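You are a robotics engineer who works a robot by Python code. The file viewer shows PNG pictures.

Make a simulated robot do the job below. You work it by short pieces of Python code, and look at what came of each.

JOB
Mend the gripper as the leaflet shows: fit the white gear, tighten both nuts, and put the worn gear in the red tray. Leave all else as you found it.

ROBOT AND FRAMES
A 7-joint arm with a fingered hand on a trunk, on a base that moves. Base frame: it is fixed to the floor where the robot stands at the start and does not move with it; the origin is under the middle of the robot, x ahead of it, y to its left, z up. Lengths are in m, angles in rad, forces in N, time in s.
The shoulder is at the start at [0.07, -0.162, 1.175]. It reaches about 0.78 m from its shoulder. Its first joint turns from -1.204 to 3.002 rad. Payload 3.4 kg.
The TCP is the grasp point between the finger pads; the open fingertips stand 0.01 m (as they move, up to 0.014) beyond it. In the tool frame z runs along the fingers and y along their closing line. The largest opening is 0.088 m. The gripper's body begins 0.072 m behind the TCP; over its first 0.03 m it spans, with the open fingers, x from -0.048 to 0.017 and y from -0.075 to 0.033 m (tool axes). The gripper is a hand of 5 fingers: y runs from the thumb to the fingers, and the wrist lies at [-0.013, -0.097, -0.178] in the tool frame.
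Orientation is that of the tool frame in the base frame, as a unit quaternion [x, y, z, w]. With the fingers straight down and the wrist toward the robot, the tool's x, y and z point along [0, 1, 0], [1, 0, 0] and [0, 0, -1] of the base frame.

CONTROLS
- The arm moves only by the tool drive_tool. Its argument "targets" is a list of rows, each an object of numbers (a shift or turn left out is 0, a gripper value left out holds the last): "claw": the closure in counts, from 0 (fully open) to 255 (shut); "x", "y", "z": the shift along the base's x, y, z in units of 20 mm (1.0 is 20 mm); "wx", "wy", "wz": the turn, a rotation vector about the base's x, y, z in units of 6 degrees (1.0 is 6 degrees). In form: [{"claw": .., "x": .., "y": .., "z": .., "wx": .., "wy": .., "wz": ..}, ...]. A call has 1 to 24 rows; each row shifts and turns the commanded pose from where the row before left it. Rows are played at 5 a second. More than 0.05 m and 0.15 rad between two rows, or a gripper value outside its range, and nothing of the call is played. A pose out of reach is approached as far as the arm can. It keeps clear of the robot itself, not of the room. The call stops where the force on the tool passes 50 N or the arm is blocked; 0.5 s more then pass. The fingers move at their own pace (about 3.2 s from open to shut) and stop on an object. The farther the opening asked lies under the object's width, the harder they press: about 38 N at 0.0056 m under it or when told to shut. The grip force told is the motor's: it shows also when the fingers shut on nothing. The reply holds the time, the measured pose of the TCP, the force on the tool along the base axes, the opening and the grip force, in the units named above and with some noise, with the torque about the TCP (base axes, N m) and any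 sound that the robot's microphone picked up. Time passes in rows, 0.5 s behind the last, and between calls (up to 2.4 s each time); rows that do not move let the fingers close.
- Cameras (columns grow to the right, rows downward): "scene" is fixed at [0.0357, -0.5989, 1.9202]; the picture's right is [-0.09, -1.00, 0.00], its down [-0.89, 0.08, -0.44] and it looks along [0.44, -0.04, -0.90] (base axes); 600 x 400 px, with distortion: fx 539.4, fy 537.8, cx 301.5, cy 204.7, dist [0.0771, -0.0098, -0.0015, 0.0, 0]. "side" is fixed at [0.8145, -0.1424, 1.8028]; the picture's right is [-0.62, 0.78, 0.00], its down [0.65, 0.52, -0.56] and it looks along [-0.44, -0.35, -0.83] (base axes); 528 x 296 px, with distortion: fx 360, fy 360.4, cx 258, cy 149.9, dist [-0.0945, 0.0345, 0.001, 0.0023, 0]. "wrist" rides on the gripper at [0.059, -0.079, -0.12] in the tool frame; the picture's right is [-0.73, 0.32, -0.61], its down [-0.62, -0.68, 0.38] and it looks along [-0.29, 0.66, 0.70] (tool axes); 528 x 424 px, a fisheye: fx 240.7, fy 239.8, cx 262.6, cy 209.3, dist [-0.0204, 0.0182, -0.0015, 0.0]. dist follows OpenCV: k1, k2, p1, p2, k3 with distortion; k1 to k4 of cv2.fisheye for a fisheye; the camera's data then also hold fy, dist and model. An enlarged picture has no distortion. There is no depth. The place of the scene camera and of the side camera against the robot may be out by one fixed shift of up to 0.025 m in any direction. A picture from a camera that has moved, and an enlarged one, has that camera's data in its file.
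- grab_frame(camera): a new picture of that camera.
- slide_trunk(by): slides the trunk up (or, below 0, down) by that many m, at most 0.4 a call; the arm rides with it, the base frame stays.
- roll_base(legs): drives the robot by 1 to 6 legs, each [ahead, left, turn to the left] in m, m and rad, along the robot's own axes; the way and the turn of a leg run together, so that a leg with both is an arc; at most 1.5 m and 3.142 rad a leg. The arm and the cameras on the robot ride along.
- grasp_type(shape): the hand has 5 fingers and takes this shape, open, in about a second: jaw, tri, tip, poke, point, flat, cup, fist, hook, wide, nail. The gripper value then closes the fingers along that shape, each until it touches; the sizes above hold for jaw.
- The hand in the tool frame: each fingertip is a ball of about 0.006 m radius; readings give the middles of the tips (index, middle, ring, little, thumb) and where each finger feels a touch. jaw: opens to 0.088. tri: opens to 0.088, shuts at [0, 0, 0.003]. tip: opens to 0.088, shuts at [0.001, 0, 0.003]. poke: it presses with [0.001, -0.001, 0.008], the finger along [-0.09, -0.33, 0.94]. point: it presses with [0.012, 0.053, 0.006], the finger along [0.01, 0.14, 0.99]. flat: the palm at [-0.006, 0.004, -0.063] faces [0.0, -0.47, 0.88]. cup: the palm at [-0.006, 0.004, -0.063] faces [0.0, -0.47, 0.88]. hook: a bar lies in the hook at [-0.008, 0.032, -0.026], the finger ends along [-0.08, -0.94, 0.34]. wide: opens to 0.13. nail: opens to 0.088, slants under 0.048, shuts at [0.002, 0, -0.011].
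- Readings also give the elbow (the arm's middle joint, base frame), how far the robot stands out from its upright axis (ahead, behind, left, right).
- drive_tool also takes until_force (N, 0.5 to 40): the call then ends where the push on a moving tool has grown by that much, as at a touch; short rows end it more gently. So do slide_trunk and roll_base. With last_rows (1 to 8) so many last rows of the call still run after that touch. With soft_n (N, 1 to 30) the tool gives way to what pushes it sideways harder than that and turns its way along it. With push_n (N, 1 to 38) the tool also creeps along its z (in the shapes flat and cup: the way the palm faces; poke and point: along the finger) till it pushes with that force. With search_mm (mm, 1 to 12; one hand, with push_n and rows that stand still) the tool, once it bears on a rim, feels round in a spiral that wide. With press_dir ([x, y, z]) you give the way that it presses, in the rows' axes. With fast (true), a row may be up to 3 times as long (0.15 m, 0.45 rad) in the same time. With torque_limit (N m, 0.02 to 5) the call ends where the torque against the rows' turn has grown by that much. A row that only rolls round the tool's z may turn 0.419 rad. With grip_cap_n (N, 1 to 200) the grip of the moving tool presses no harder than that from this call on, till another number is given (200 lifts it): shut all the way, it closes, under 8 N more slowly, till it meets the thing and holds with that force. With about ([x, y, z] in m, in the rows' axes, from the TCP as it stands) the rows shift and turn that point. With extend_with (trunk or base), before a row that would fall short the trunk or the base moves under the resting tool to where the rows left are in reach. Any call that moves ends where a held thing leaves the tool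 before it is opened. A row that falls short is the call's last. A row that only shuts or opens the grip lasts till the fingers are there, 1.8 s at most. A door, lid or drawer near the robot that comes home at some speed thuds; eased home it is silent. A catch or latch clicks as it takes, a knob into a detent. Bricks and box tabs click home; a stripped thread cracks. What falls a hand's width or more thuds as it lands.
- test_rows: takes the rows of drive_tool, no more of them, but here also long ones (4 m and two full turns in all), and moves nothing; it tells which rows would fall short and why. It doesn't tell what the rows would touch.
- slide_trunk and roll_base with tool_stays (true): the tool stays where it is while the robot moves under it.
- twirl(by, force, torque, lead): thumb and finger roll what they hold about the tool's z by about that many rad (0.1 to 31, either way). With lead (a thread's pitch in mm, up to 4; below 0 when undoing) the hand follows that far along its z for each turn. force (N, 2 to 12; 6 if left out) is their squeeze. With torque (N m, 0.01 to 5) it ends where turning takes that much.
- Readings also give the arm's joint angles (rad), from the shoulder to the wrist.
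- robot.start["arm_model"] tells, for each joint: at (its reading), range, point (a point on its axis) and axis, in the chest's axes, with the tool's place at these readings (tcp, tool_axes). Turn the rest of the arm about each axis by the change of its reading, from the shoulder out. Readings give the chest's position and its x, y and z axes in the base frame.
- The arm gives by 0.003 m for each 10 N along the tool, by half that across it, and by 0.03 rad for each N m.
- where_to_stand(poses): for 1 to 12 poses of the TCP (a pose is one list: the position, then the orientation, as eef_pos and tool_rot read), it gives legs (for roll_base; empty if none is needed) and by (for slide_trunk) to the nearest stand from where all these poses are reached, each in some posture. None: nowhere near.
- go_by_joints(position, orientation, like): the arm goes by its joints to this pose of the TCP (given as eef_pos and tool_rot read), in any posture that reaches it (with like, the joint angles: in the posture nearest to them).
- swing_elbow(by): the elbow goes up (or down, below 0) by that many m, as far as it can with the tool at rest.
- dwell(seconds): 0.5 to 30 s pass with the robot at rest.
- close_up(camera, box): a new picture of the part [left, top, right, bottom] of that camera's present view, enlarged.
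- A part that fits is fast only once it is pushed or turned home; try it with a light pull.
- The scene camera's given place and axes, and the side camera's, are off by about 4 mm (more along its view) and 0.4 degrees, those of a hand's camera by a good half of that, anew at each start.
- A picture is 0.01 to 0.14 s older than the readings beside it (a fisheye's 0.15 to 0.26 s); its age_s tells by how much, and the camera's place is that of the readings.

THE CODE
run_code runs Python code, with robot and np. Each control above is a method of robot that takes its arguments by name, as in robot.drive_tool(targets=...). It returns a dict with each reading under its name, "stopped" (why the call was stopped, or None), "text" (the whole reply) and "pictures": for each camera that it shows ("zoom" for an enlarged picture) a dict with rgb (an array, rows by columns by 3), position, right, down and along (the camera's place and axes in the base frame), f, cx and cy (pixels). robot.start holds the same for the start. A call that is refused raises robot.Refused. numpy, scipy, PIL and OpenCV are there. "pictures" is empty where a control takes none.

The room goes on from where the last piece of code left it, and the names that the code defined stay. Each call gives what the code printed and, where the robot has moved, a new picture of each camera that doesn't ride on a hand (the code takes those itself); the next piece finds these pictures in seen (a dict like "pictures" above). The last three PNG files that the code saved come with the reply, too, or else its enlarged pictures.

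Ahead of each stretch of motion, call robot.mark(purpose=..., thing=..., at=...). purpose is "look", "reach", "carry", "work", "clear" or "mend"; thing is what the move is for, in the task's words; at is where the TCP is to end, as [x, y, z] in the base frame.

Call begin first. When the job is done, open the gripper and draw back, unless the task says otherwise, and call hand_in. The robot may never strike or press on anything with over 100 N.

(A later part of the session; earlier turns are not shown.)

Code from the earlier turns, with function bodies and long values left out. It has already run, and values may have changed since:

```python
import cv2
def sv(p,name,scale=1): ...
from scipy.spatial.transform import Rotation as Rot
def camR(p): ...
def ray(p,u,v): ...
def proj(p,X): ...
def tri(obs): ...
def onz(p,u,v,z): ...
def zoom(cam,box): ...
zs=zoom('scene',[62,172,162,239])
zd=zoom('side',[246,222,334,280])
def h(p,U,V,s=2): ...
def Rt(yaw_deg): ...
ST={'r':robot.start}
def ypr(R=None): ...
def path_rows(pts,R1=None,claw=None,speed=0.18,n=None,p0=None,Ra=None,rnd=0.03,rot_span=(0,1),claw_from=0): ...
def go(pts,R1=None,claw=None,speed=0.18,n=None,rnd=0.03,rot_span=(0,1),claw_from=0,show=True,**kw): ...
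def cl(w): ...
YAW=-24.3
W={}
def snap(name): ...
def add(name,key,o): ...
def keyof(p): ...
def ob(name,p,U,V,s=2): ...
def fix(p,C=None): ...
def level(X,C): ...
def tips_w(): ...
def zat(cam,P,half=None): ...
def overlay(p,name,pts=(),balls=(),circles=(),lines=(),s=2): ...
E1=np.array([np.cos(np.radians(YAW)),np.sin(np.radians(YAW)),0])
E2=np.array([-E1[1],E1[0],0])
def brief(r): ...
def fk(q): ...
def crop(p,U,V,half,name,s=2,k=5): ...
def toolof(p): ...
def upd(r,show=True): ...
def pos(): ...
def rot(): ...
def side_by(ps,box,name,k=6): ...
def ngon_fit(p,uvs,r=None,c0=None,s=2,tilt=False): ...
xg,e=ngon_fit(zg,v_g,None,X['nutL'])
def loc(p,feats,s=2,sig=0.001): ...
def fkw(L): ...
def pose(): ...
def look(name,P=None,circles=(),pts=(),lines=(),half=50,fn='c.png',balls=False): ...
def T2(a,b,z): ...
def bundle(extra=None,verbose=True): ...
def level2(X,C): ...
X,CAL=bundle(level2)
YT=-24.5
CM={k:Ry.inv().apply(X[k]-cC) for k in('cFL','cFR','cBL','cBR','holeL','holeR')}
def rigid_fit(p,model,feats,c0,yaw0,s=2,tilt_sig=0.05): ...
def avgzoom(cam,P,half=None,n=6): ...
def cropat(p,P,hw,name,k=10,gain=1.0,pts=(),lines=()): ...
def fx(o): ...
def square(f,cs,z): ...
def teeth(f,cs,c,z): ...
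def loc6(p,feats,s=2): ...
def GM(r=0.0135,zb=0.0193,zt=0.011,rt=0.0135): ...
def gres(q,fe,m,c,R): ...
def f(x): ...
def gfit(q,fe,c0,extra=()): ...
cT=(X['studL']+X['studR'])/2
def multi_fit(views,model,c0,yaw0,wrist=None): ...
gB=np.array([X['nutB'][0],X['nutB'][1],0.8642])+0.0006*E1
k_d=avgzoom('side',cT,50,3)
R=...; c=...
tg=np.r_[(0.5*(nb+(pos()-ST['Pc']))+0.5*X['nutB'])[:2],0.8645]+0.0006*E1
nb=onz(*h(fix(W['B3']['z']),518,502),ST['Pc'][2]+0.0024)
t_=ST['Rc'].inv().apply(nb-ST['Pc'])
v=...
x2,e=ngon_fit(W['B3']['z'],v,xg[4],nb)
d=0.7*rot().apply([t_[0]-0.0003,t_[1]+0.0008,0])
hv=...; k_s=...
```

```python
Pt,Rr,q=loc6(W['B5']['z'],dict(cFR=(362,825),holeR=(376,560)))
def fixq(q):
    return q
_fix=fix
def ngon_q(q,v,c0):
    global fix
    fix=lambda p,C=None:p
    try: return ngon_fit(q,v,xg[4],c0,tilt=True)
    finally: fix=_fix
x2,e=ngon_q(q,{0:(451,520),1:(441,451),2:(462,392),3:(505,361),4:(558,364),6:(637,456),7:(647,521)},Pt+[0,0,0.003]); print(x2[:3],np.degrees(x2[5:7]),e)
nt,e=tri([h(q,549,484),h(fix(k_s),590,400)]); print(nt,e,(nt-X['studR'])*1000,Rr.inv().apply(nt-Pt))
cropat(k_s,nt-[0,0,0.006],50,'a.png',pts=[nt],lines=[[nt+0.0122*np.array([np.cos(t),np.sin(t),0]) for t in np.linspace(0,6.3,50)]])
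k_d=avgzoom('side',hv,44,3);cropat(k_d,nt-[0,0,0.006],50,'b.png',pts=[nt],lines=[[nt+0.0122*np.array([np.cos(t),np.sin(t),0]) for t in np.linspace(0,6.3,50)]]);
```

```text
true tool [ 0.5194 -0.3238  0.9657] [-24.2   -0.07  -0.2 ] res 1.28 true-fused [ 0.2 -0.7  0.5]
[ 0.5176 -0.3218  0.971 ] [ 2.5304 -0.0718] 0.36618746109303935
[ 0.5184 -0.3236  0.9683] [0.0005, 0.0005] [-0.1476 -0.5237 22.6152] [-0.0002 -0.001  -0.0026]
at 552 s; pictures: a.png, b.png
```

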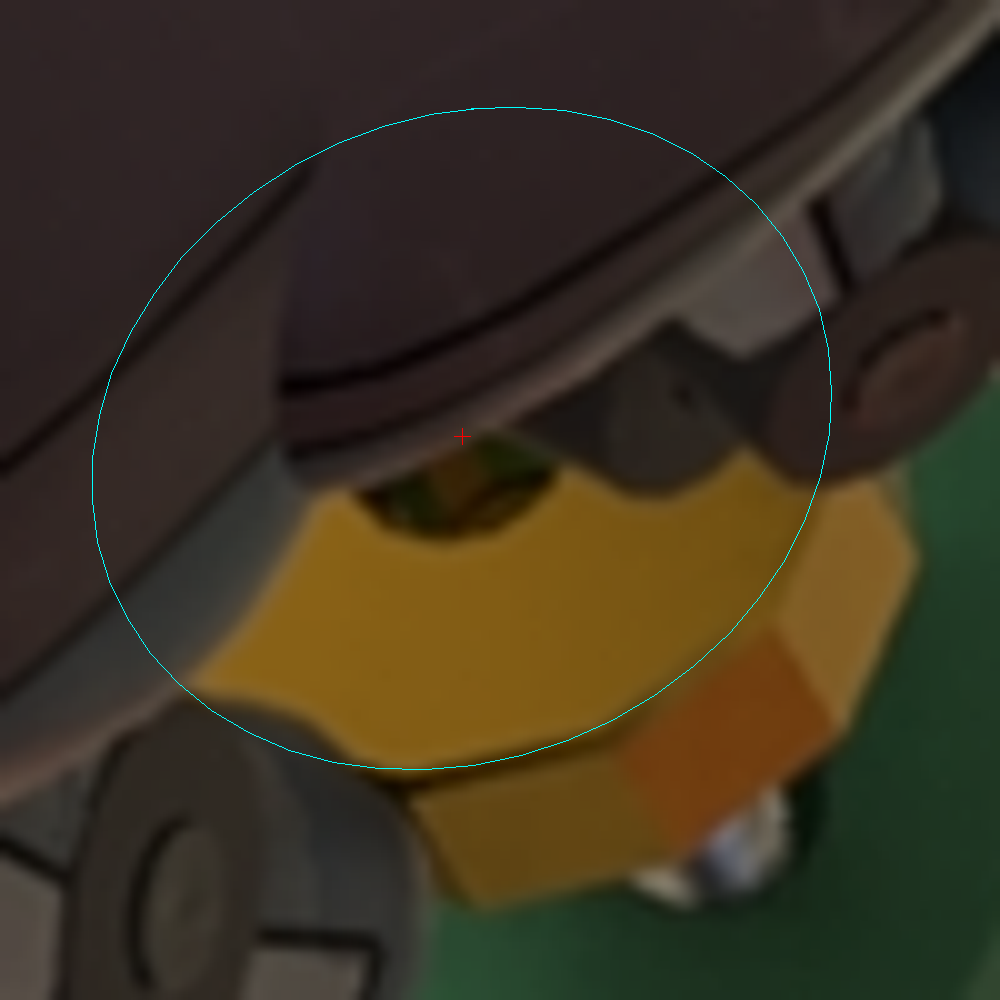

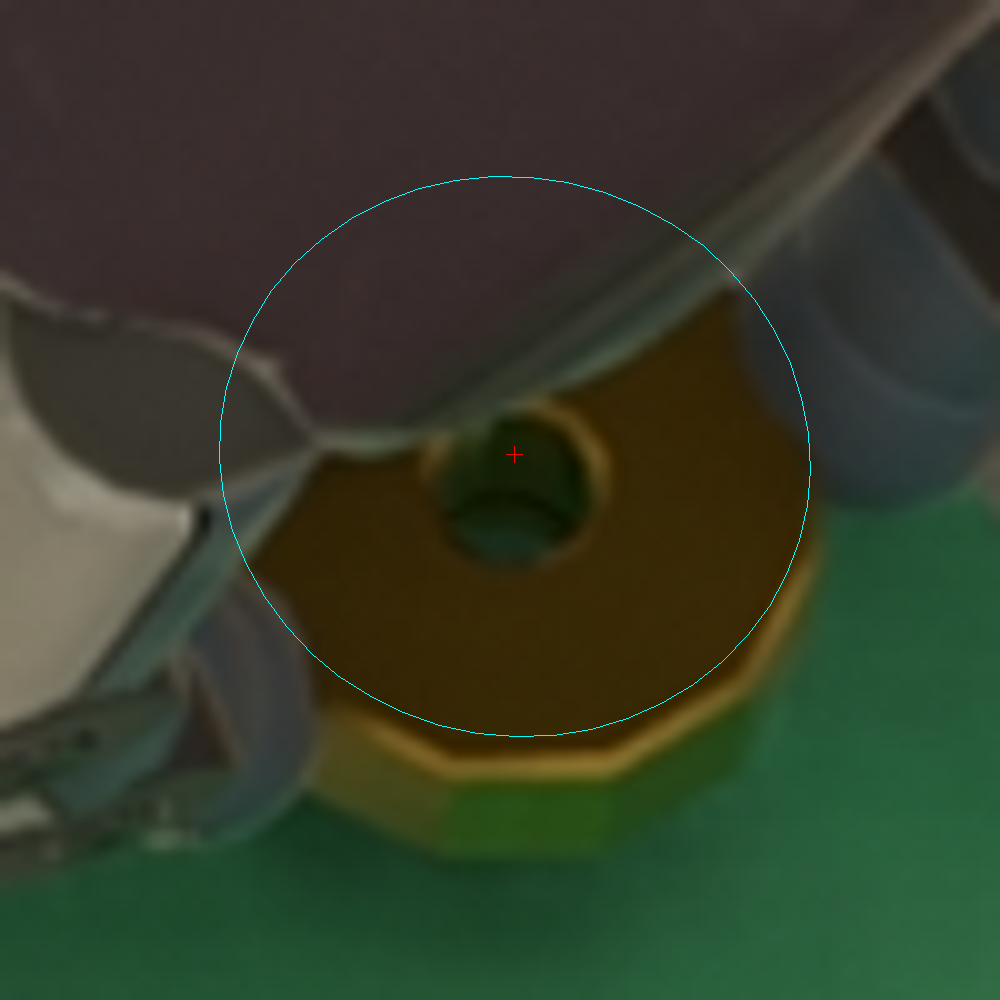

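```python
f_s=cropat(k_s,nt-[0,0,0.006],50,'x.png'); f_d=cropat(k_d,nt-[0,0,0.006],50,'x.png')
nt2,e=tri([fx(f_s(462,440)),fx(f_d(517,479))]); print(nt2,e,(nt2-X['studR'])*1000)
nt3,e=tri([fx(f_s(462,440)),fx(f_d(517,479)),h(q,549,484)]); print(nt3,e,(nt3-X['studR'])*1000)
err=(nt2+nt3)/2+[0,0.0003,0]-X['studR']
P4=pos()
rows=[{'x':-0.6*err[0]/0.02,'y':-0.6*err[1]/0.02,'z':-0.15},{'z':-0.15}]+[{'z':-0.08}]*8
upd(robot.drive_tool(targets=rows,until_force=2.5)); print(pos()-P4)
z=look('B6',half=60)
def nutviews(S,ztop):
    global k_s,k_d,f_s,f_d
    c=np.r_[X[S][:2],ztop]; L=[[c+0.0122*np.array([np.cos(t),np.sin(t),0]) for t in np.linspace(0,6.3,50)]]
    ref=np.r_[X[S][:2],0.948]
    k_s=avgzoom('scene',ref,50,4); k_d=avgzoom('side',ref,44,4)
    f_s=cropat(k_s,ref,50,'a.png',pts=[c],lines=L); f_d=cropat(k_d,ref,50,'b.png',pts=[c],lines=L)
nutviews('studR',0.9555)
```

```text
[ 0.5188 -0.3231  0.9671] [0.0001, 0.0001] [ 0.2896 -0.1141 21.4401]
[ 0.5188 -0.3234  0.968 ] [0.0004, 0.0005, 0.0005] [ 0.2883 -0.3377 22.2944]
t: 554.1 | eef_pos: [0.5182, -0.3224, 0.9523] | tool_rot: [0.839, 0.543, -0.001, 0.0] | wrist_force: [0.5, -0.5, 1.5] | torque: [-0.03, 0.0, 0.01] | opening: 0.0202 | grasp_force: 9.8 | fingertips: [[0.0002, 0.0171, 0.0029], [-0.0071, -0.0026, -0.0495], [-0.0209, -0.0036, -0.0552], [-0.0309, -0.0044, -0.0588], [-0.0002, -0.0164, 0.0034]] | touch: [[0.0001, 0.0126, 0.0032], -, -, -, [-0.0001, -0.0124, 0.0029]] | joint angles: [1.911, 1.141, -2.159, 1.899, -2.197, 1.066, -1.737] | stopped in row 9: the force on the tool changed by as much as was asked; the commanded pose now lies on the row's line, as far along as the tool got | ypr [-24.16  -0.01  -0.1 ]
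   POSE [ 0.519  -0.3218  0.9536]
[-0.0002  0.0013 -0.0116]
at 554 s; pictures: scene, side, c.png, a.png, b.png
```

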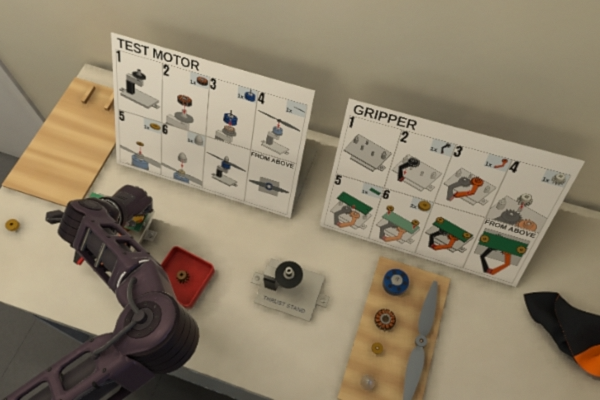

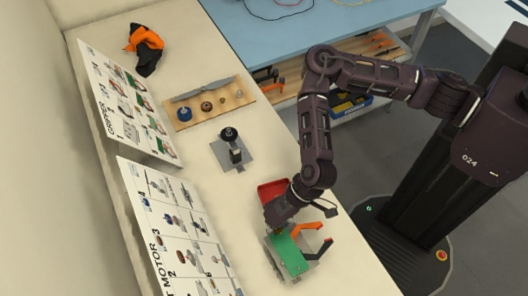

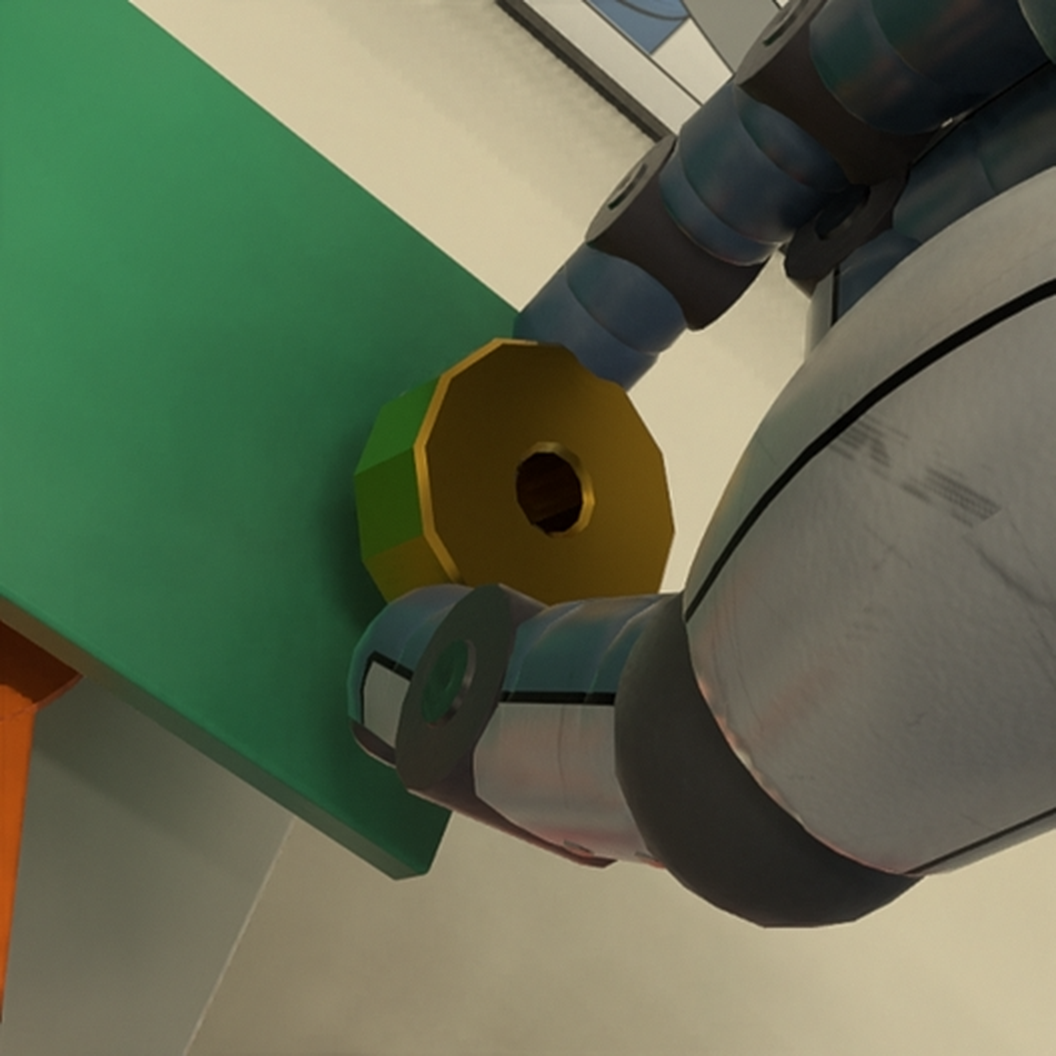

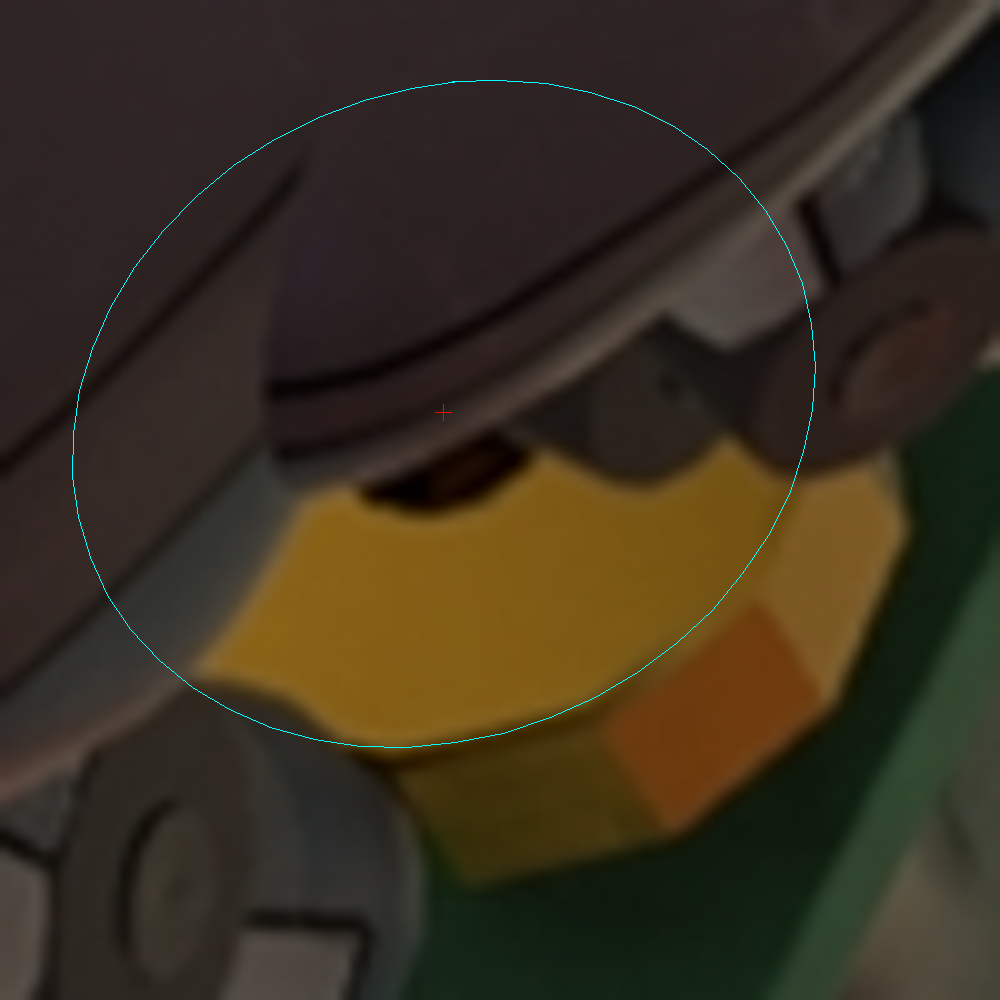

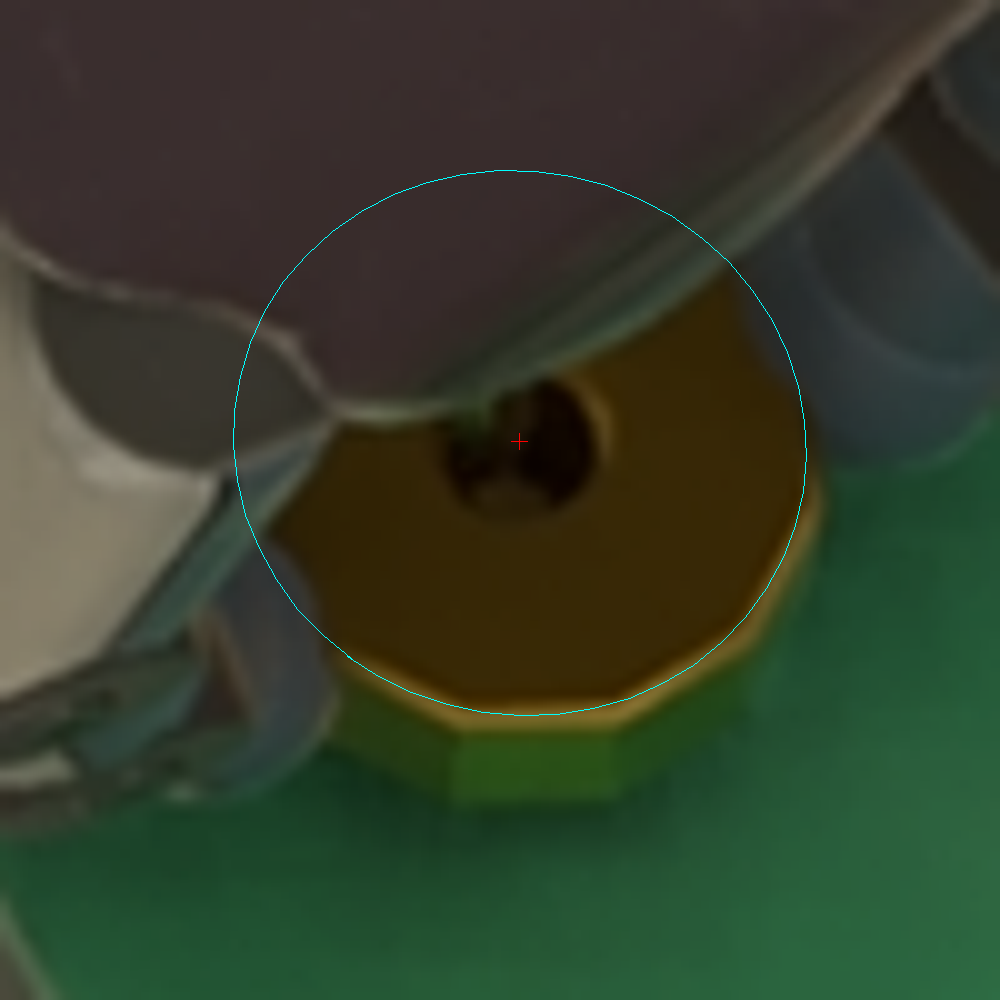

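```python
robot.mark(purpose='work',thing='right nut',at=[X['studR'][0],X['studR'][1],0.9492])
r=upd(robot.twirl(by=6.28,lead=1.0,force=10,torque=0.12))
z=look('B7',half=60); nutviews('studR',0.9547)
```

```text
t: 570.8 | eef_pos: [0.5189, -0.322, 0.9516] | tool_rot: [0.839, 0.543, -0.001, -0.001] | wrist_force: [0.3, -0.3, -0.2] | torque: [-0.03, -0.03, 0.02] | opening: 0.0291 | grasp_force: 0.1 | fingertips: [[0.0027, 0.0198, 0.0026], [-0.0068, -0.0017, -0.0434], [-0.0205, -0.0045, -0.0497], [-0.0312, -0.0065, -0.0549], [-0.0039, -0.0202, 0.003]] | joint angles: [1.908, 1.14, -2.159, 1.897, -2.199, 1.065, -1.735] | fingers rolled: 6.231 | strokes: 8 | ypr [-24.19  -0.01  -0.15]
   POSE [ 0.5195 -0.322   0.9526]
at 571 s; pictures: scene, side, c.png, a.png, b.png
```

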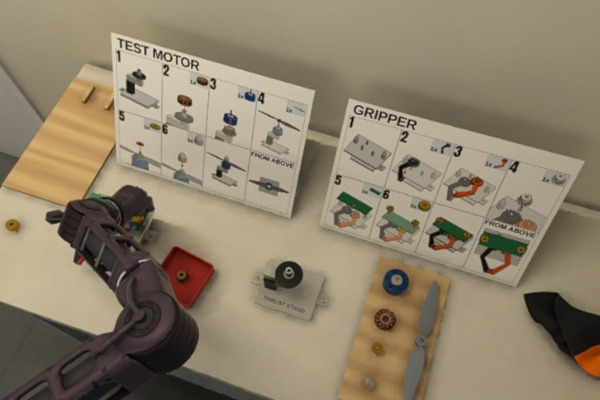

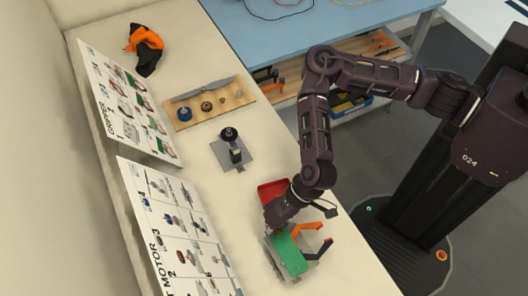

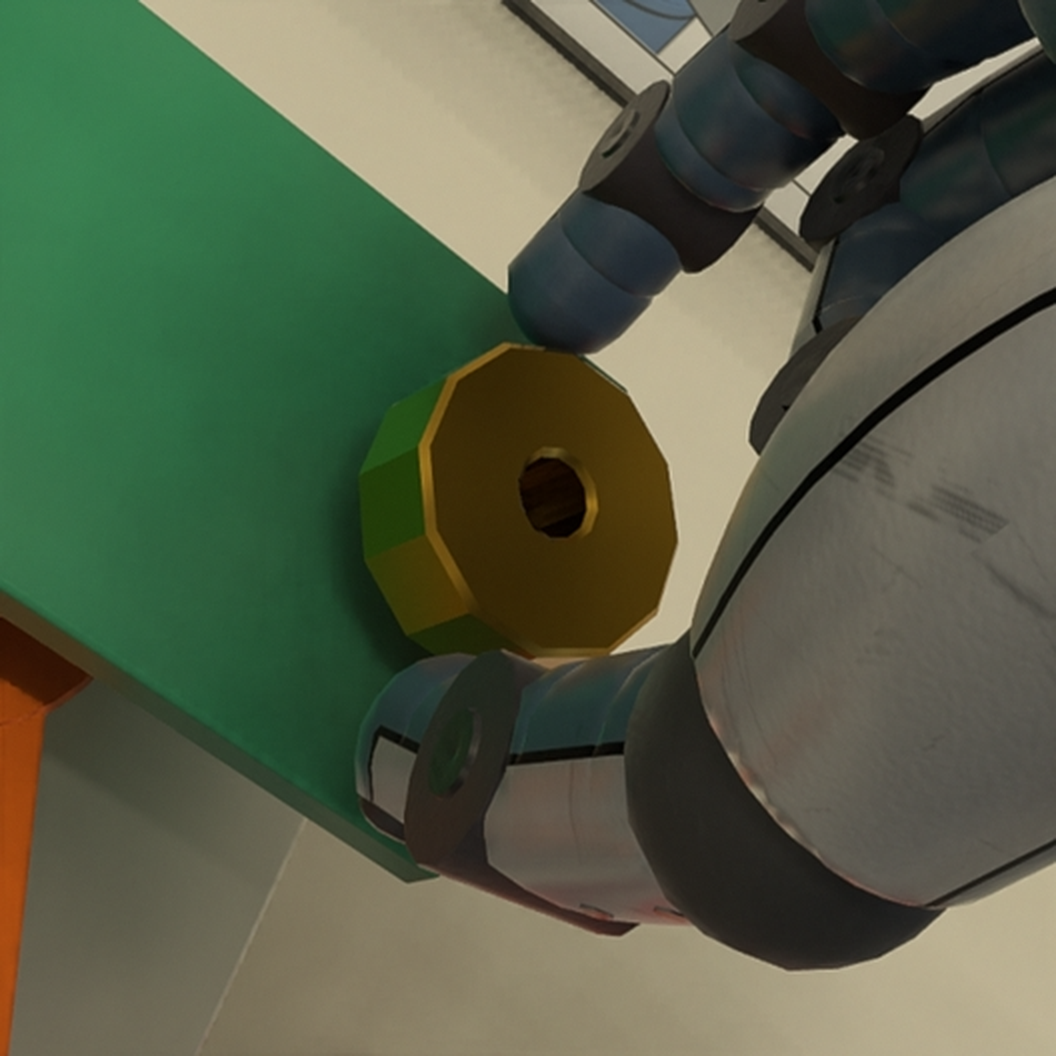

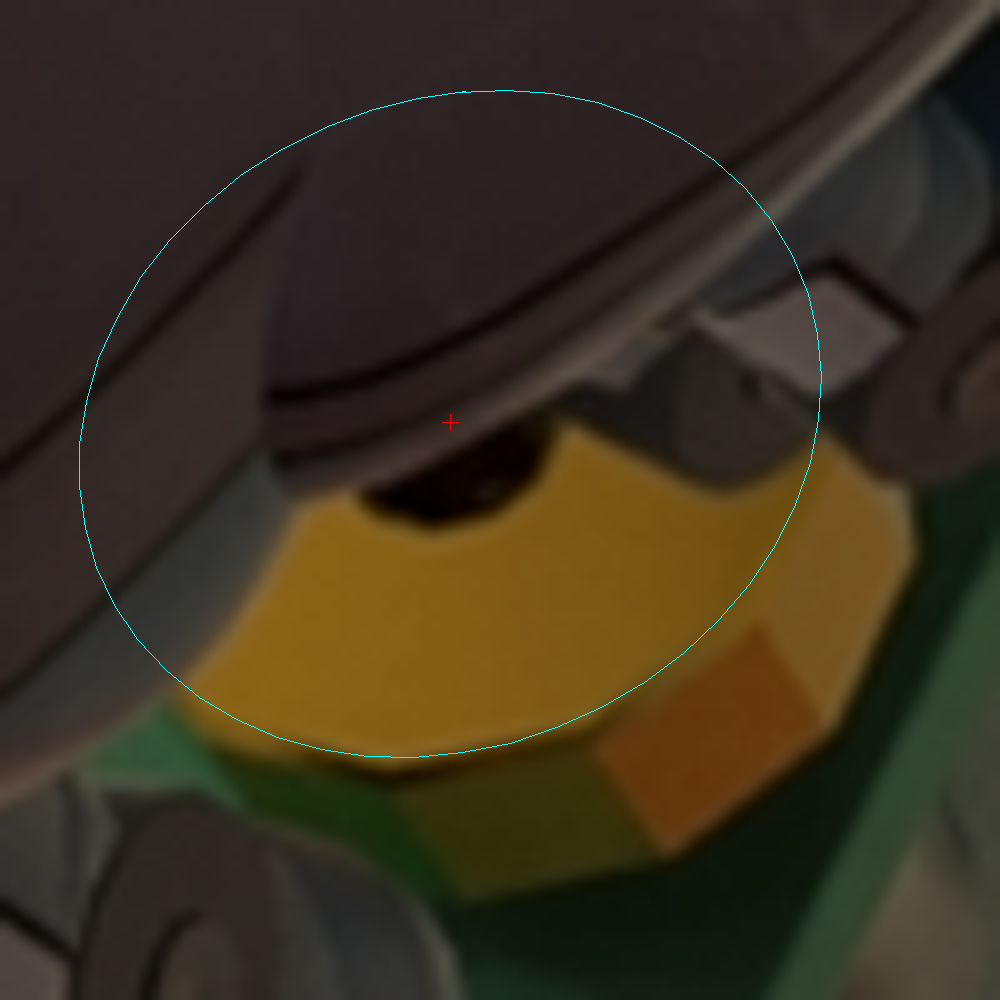

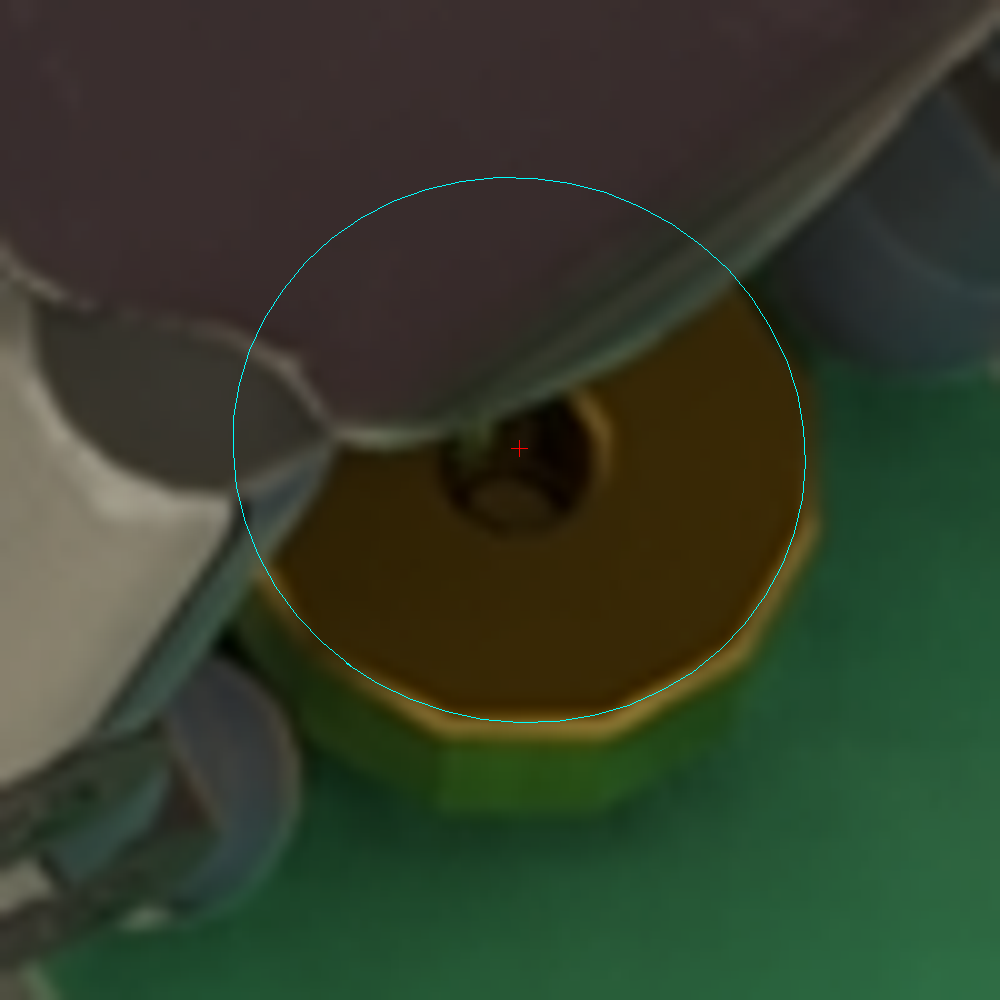

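```python
r=upd(robot.twirl(by=24,lead=1.0,force=10,torque=0.12))
z=look('B8',half=60); nutviews('studR',0.9512)
```

```text
t: 614.9 | eef_pos: [0.5184, -0.3226, 0.95] | tool_rot: [0.839, 0.543, -0.001, -0.001] | wrist_force: [0.0, -0.9, 0.2] | mean force: [-0.46, 0.08, -0.09] | torque: [0.0, 0.03, -0.01] | opening: 0.0281 | grasp_force: 0.1 | fingertips: [[0.0001, 0.0212, 0.0032], [-0.0073, -0.003, -0.0426], [-0.0217, -0.0052, -0.0485], [-0.0312, -0.0065, -0.0549], [0.0013, -0.0211, 0.0027]] | joint angles: [1.901, 1.14, -2.161, 1.895, -2.206, 1.061, -1.728] | fingers rolled: 16.563 | strokes: 21 | stopped: the twist at the wrist rose to the torque asked for | ypr [-24.35   0.07  -0.11]
   POSE [ 0.519  -0.3226  0.9503]
at 615 s; pictures: scene, side, c.png, a.png, b.png
```

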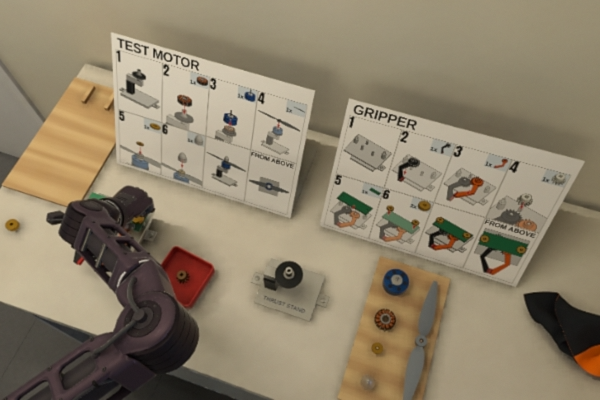

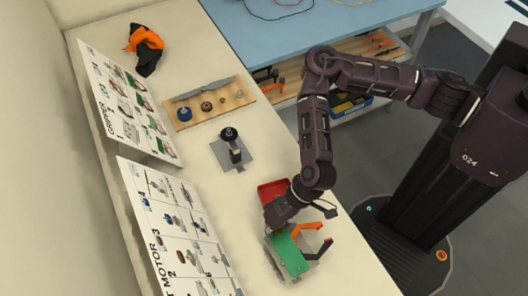

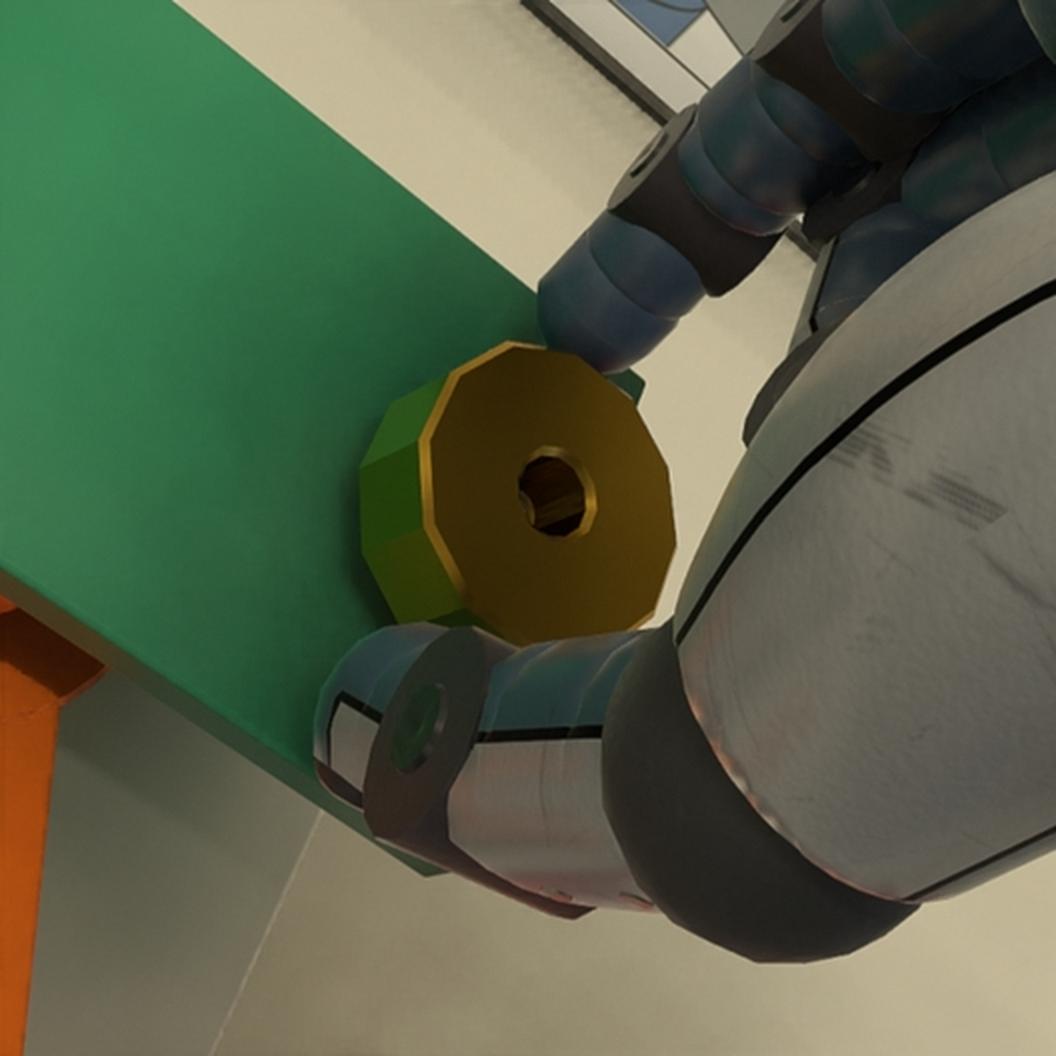

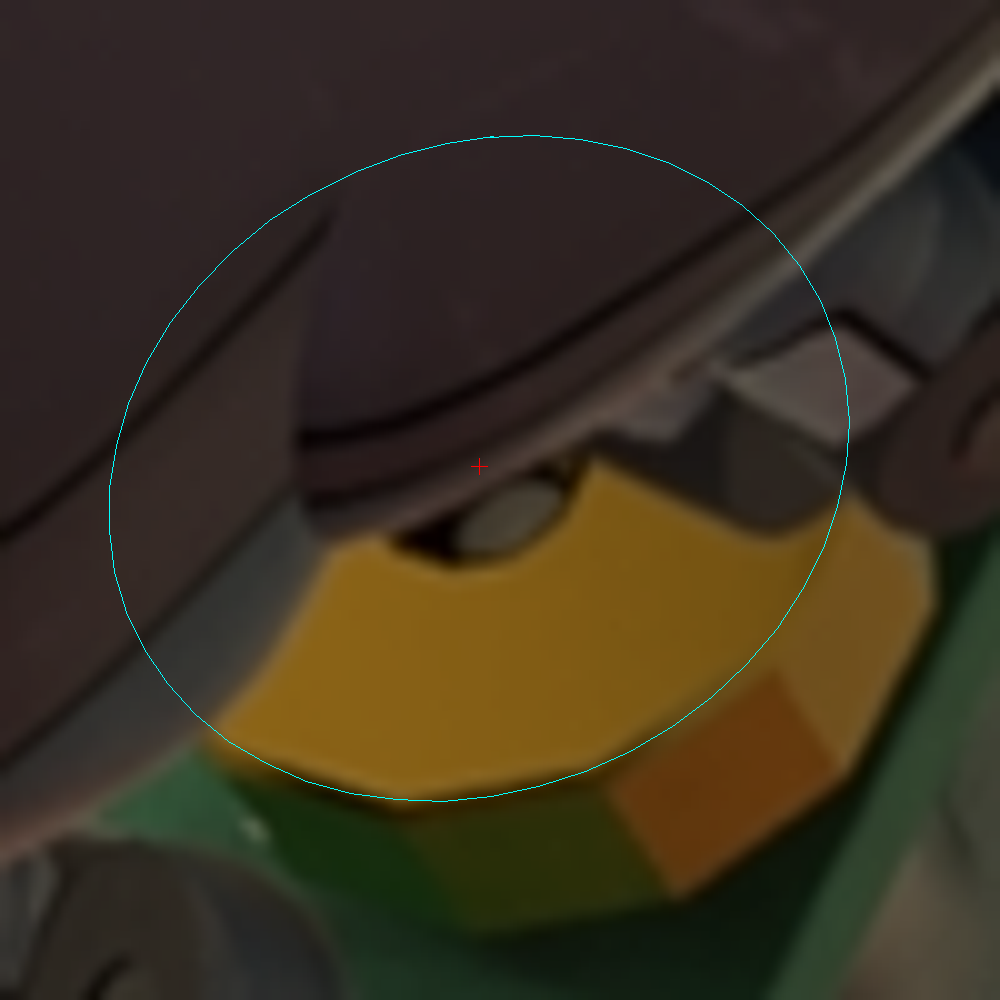

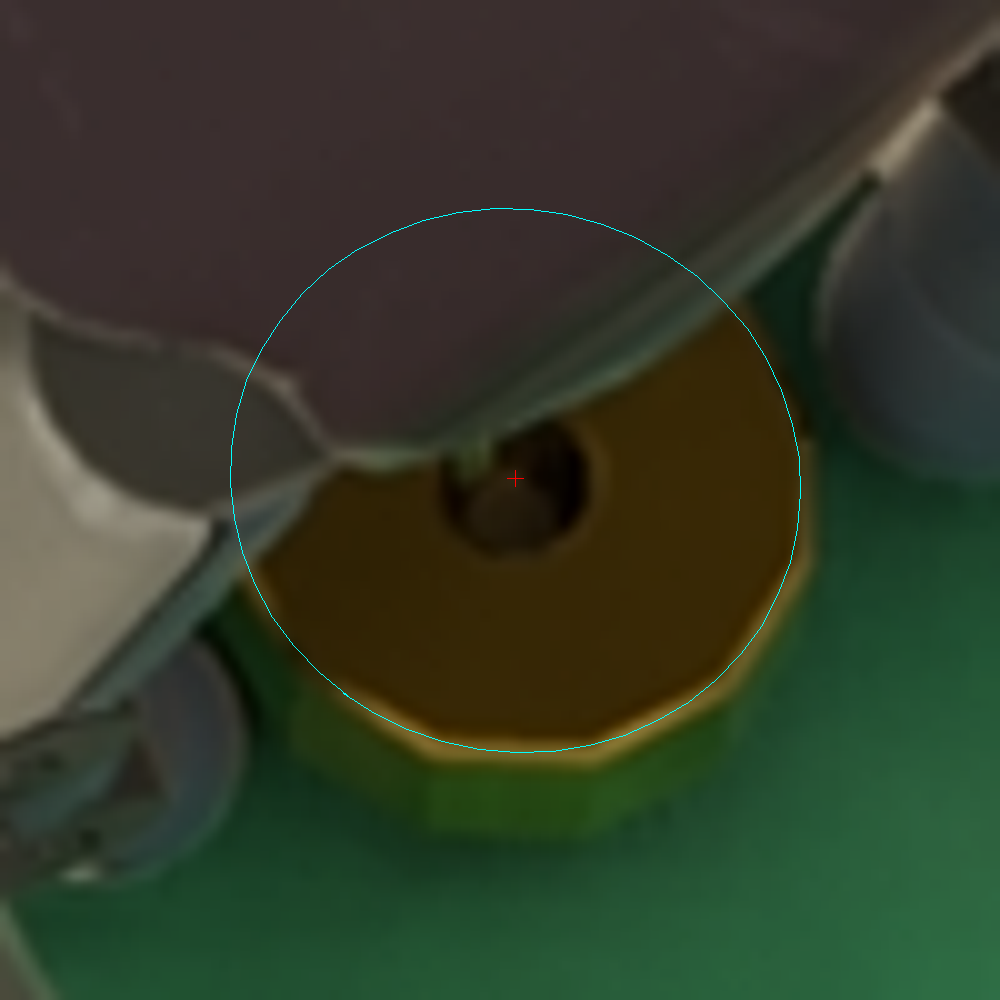

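```python
def ortho(p,c,hw=0.02,n=500,gain=1.0):
    g=np.linspace(-hw,hw,n); A,B=np.meshgrid(g,g); P=np.array(c)+(-B.ravel()[:,None])*E1+(-A.ravel()[:,None])*E2
    uv=proj(fix(p),P).astype(np.float32); im=cv2.remap(p['rgb'],uv[:,0].reshape(n,n),uv[:,1].reshape(n,n),cv2.INTER_CUBIC)
    im=np.clip(im*gain,0,255).astype(np.uint8).copy()
    for r_ in(0.004,0.013): cv2.circle(im,(int((n-1)/2*16),int((n-1)/2*16)),int(r_/hw*(n-1)/2*16),(0,255,255),1,cv2.LINE_AA,4)
    return im
def cmp(S,name='a.png'):
    c=np.r_[X[S][:2],0.9512]
    sv(np.vstack([np.hstack([ortho(zs,c),ortho(k_s,c)]),np.hstack([ortho(zd,c),ortho(k_d,c,gain=1.5)])]),name)
cmp('studR')
```

```text
at 615 s; pictures: a.png
```

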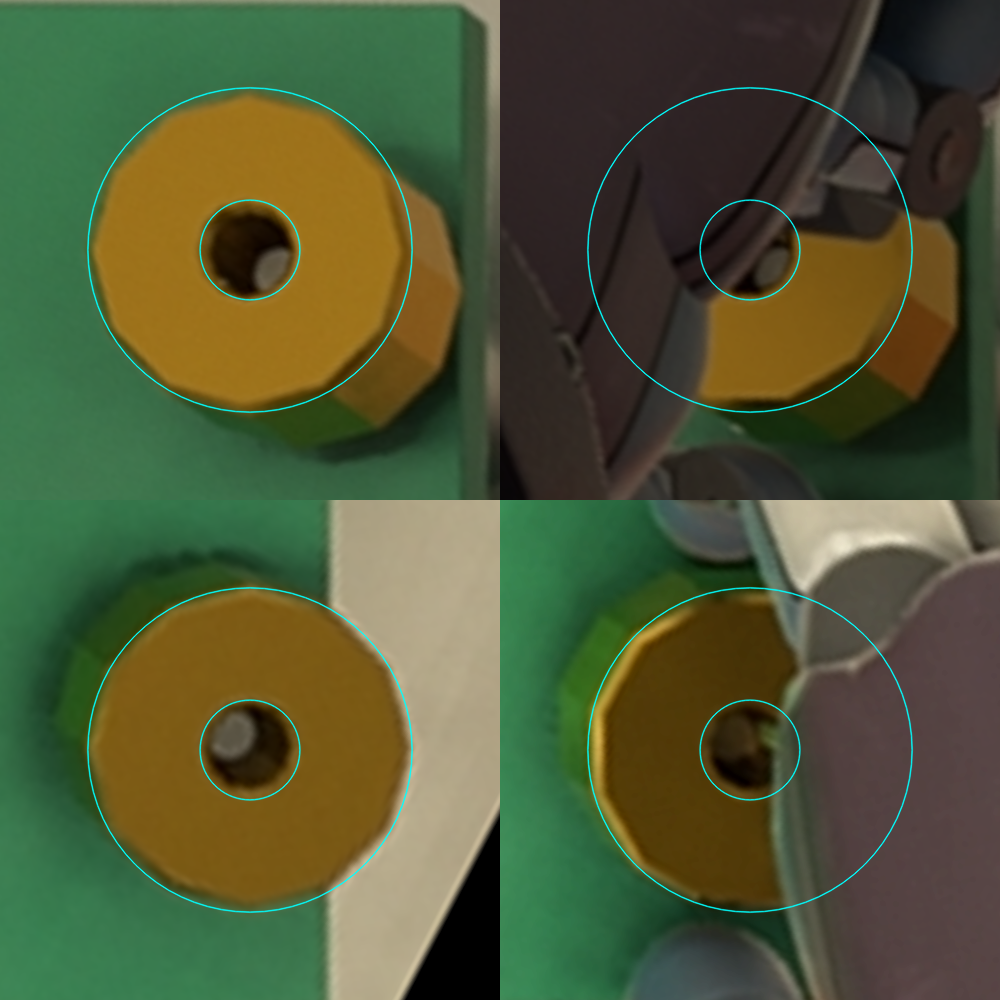

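```python
ks0,kd0=k_s,k_d
r=upd(robot.twirl(by=3.0,lead=1.0,force=12,torque=0.2))
z=look('B9',half=60); nutviews('studR',0.9512)
def cmp(S,name='a.png'):
    c=np.r_[X[S][:2],0.9512]
    sv(np.vstack([np.hstack([ortho(zs,c),ortho(ks0,c),ortho(k_s,c)]),np.hstack([ortho(zd,c),ortho(kd0,c,gain=1.5),ortho(k_d,c,gain=1.5)])]),name)
cmp('studR')
```

```text
t: 639.4 | eef_pos: [0.5149, -0.3497, 0.9449] | tool_rot: [0.99, 0.14, -0.001, 0.002] | wrist_force: [-5.6, -29.3, 7.6] | mean force: [-4.41, -18.79, 5.17] | torque: [0.29, 0.04, 0.28] | opening: 0.0301 | grasp_force: 0.0 | fingertips: [[0.0006, 0.022, 0.0037], [-0.0071, -0.0029, -0.0403], [-0.0212, -0.0058, -0.0455], [-0.0297, -0.007, -0.0523], [-0.0038, -0.0162, 0.0022]] | touch: [-, -, -, -, [-0.002, -0.0224, -0.0031]] | joint angles: [1.977, 0.841, -2.36, 1.703, -1.937, 1.414, -0.958] | fingers rolled: 2.985 | strokes: 4 | ypr [-73.96  -0.25  -0.1 ]
   POSE [ 0.5159 -0.346   0.9462]
at 639 s; pictures: scene, side, c.png, b.png, a.png
```

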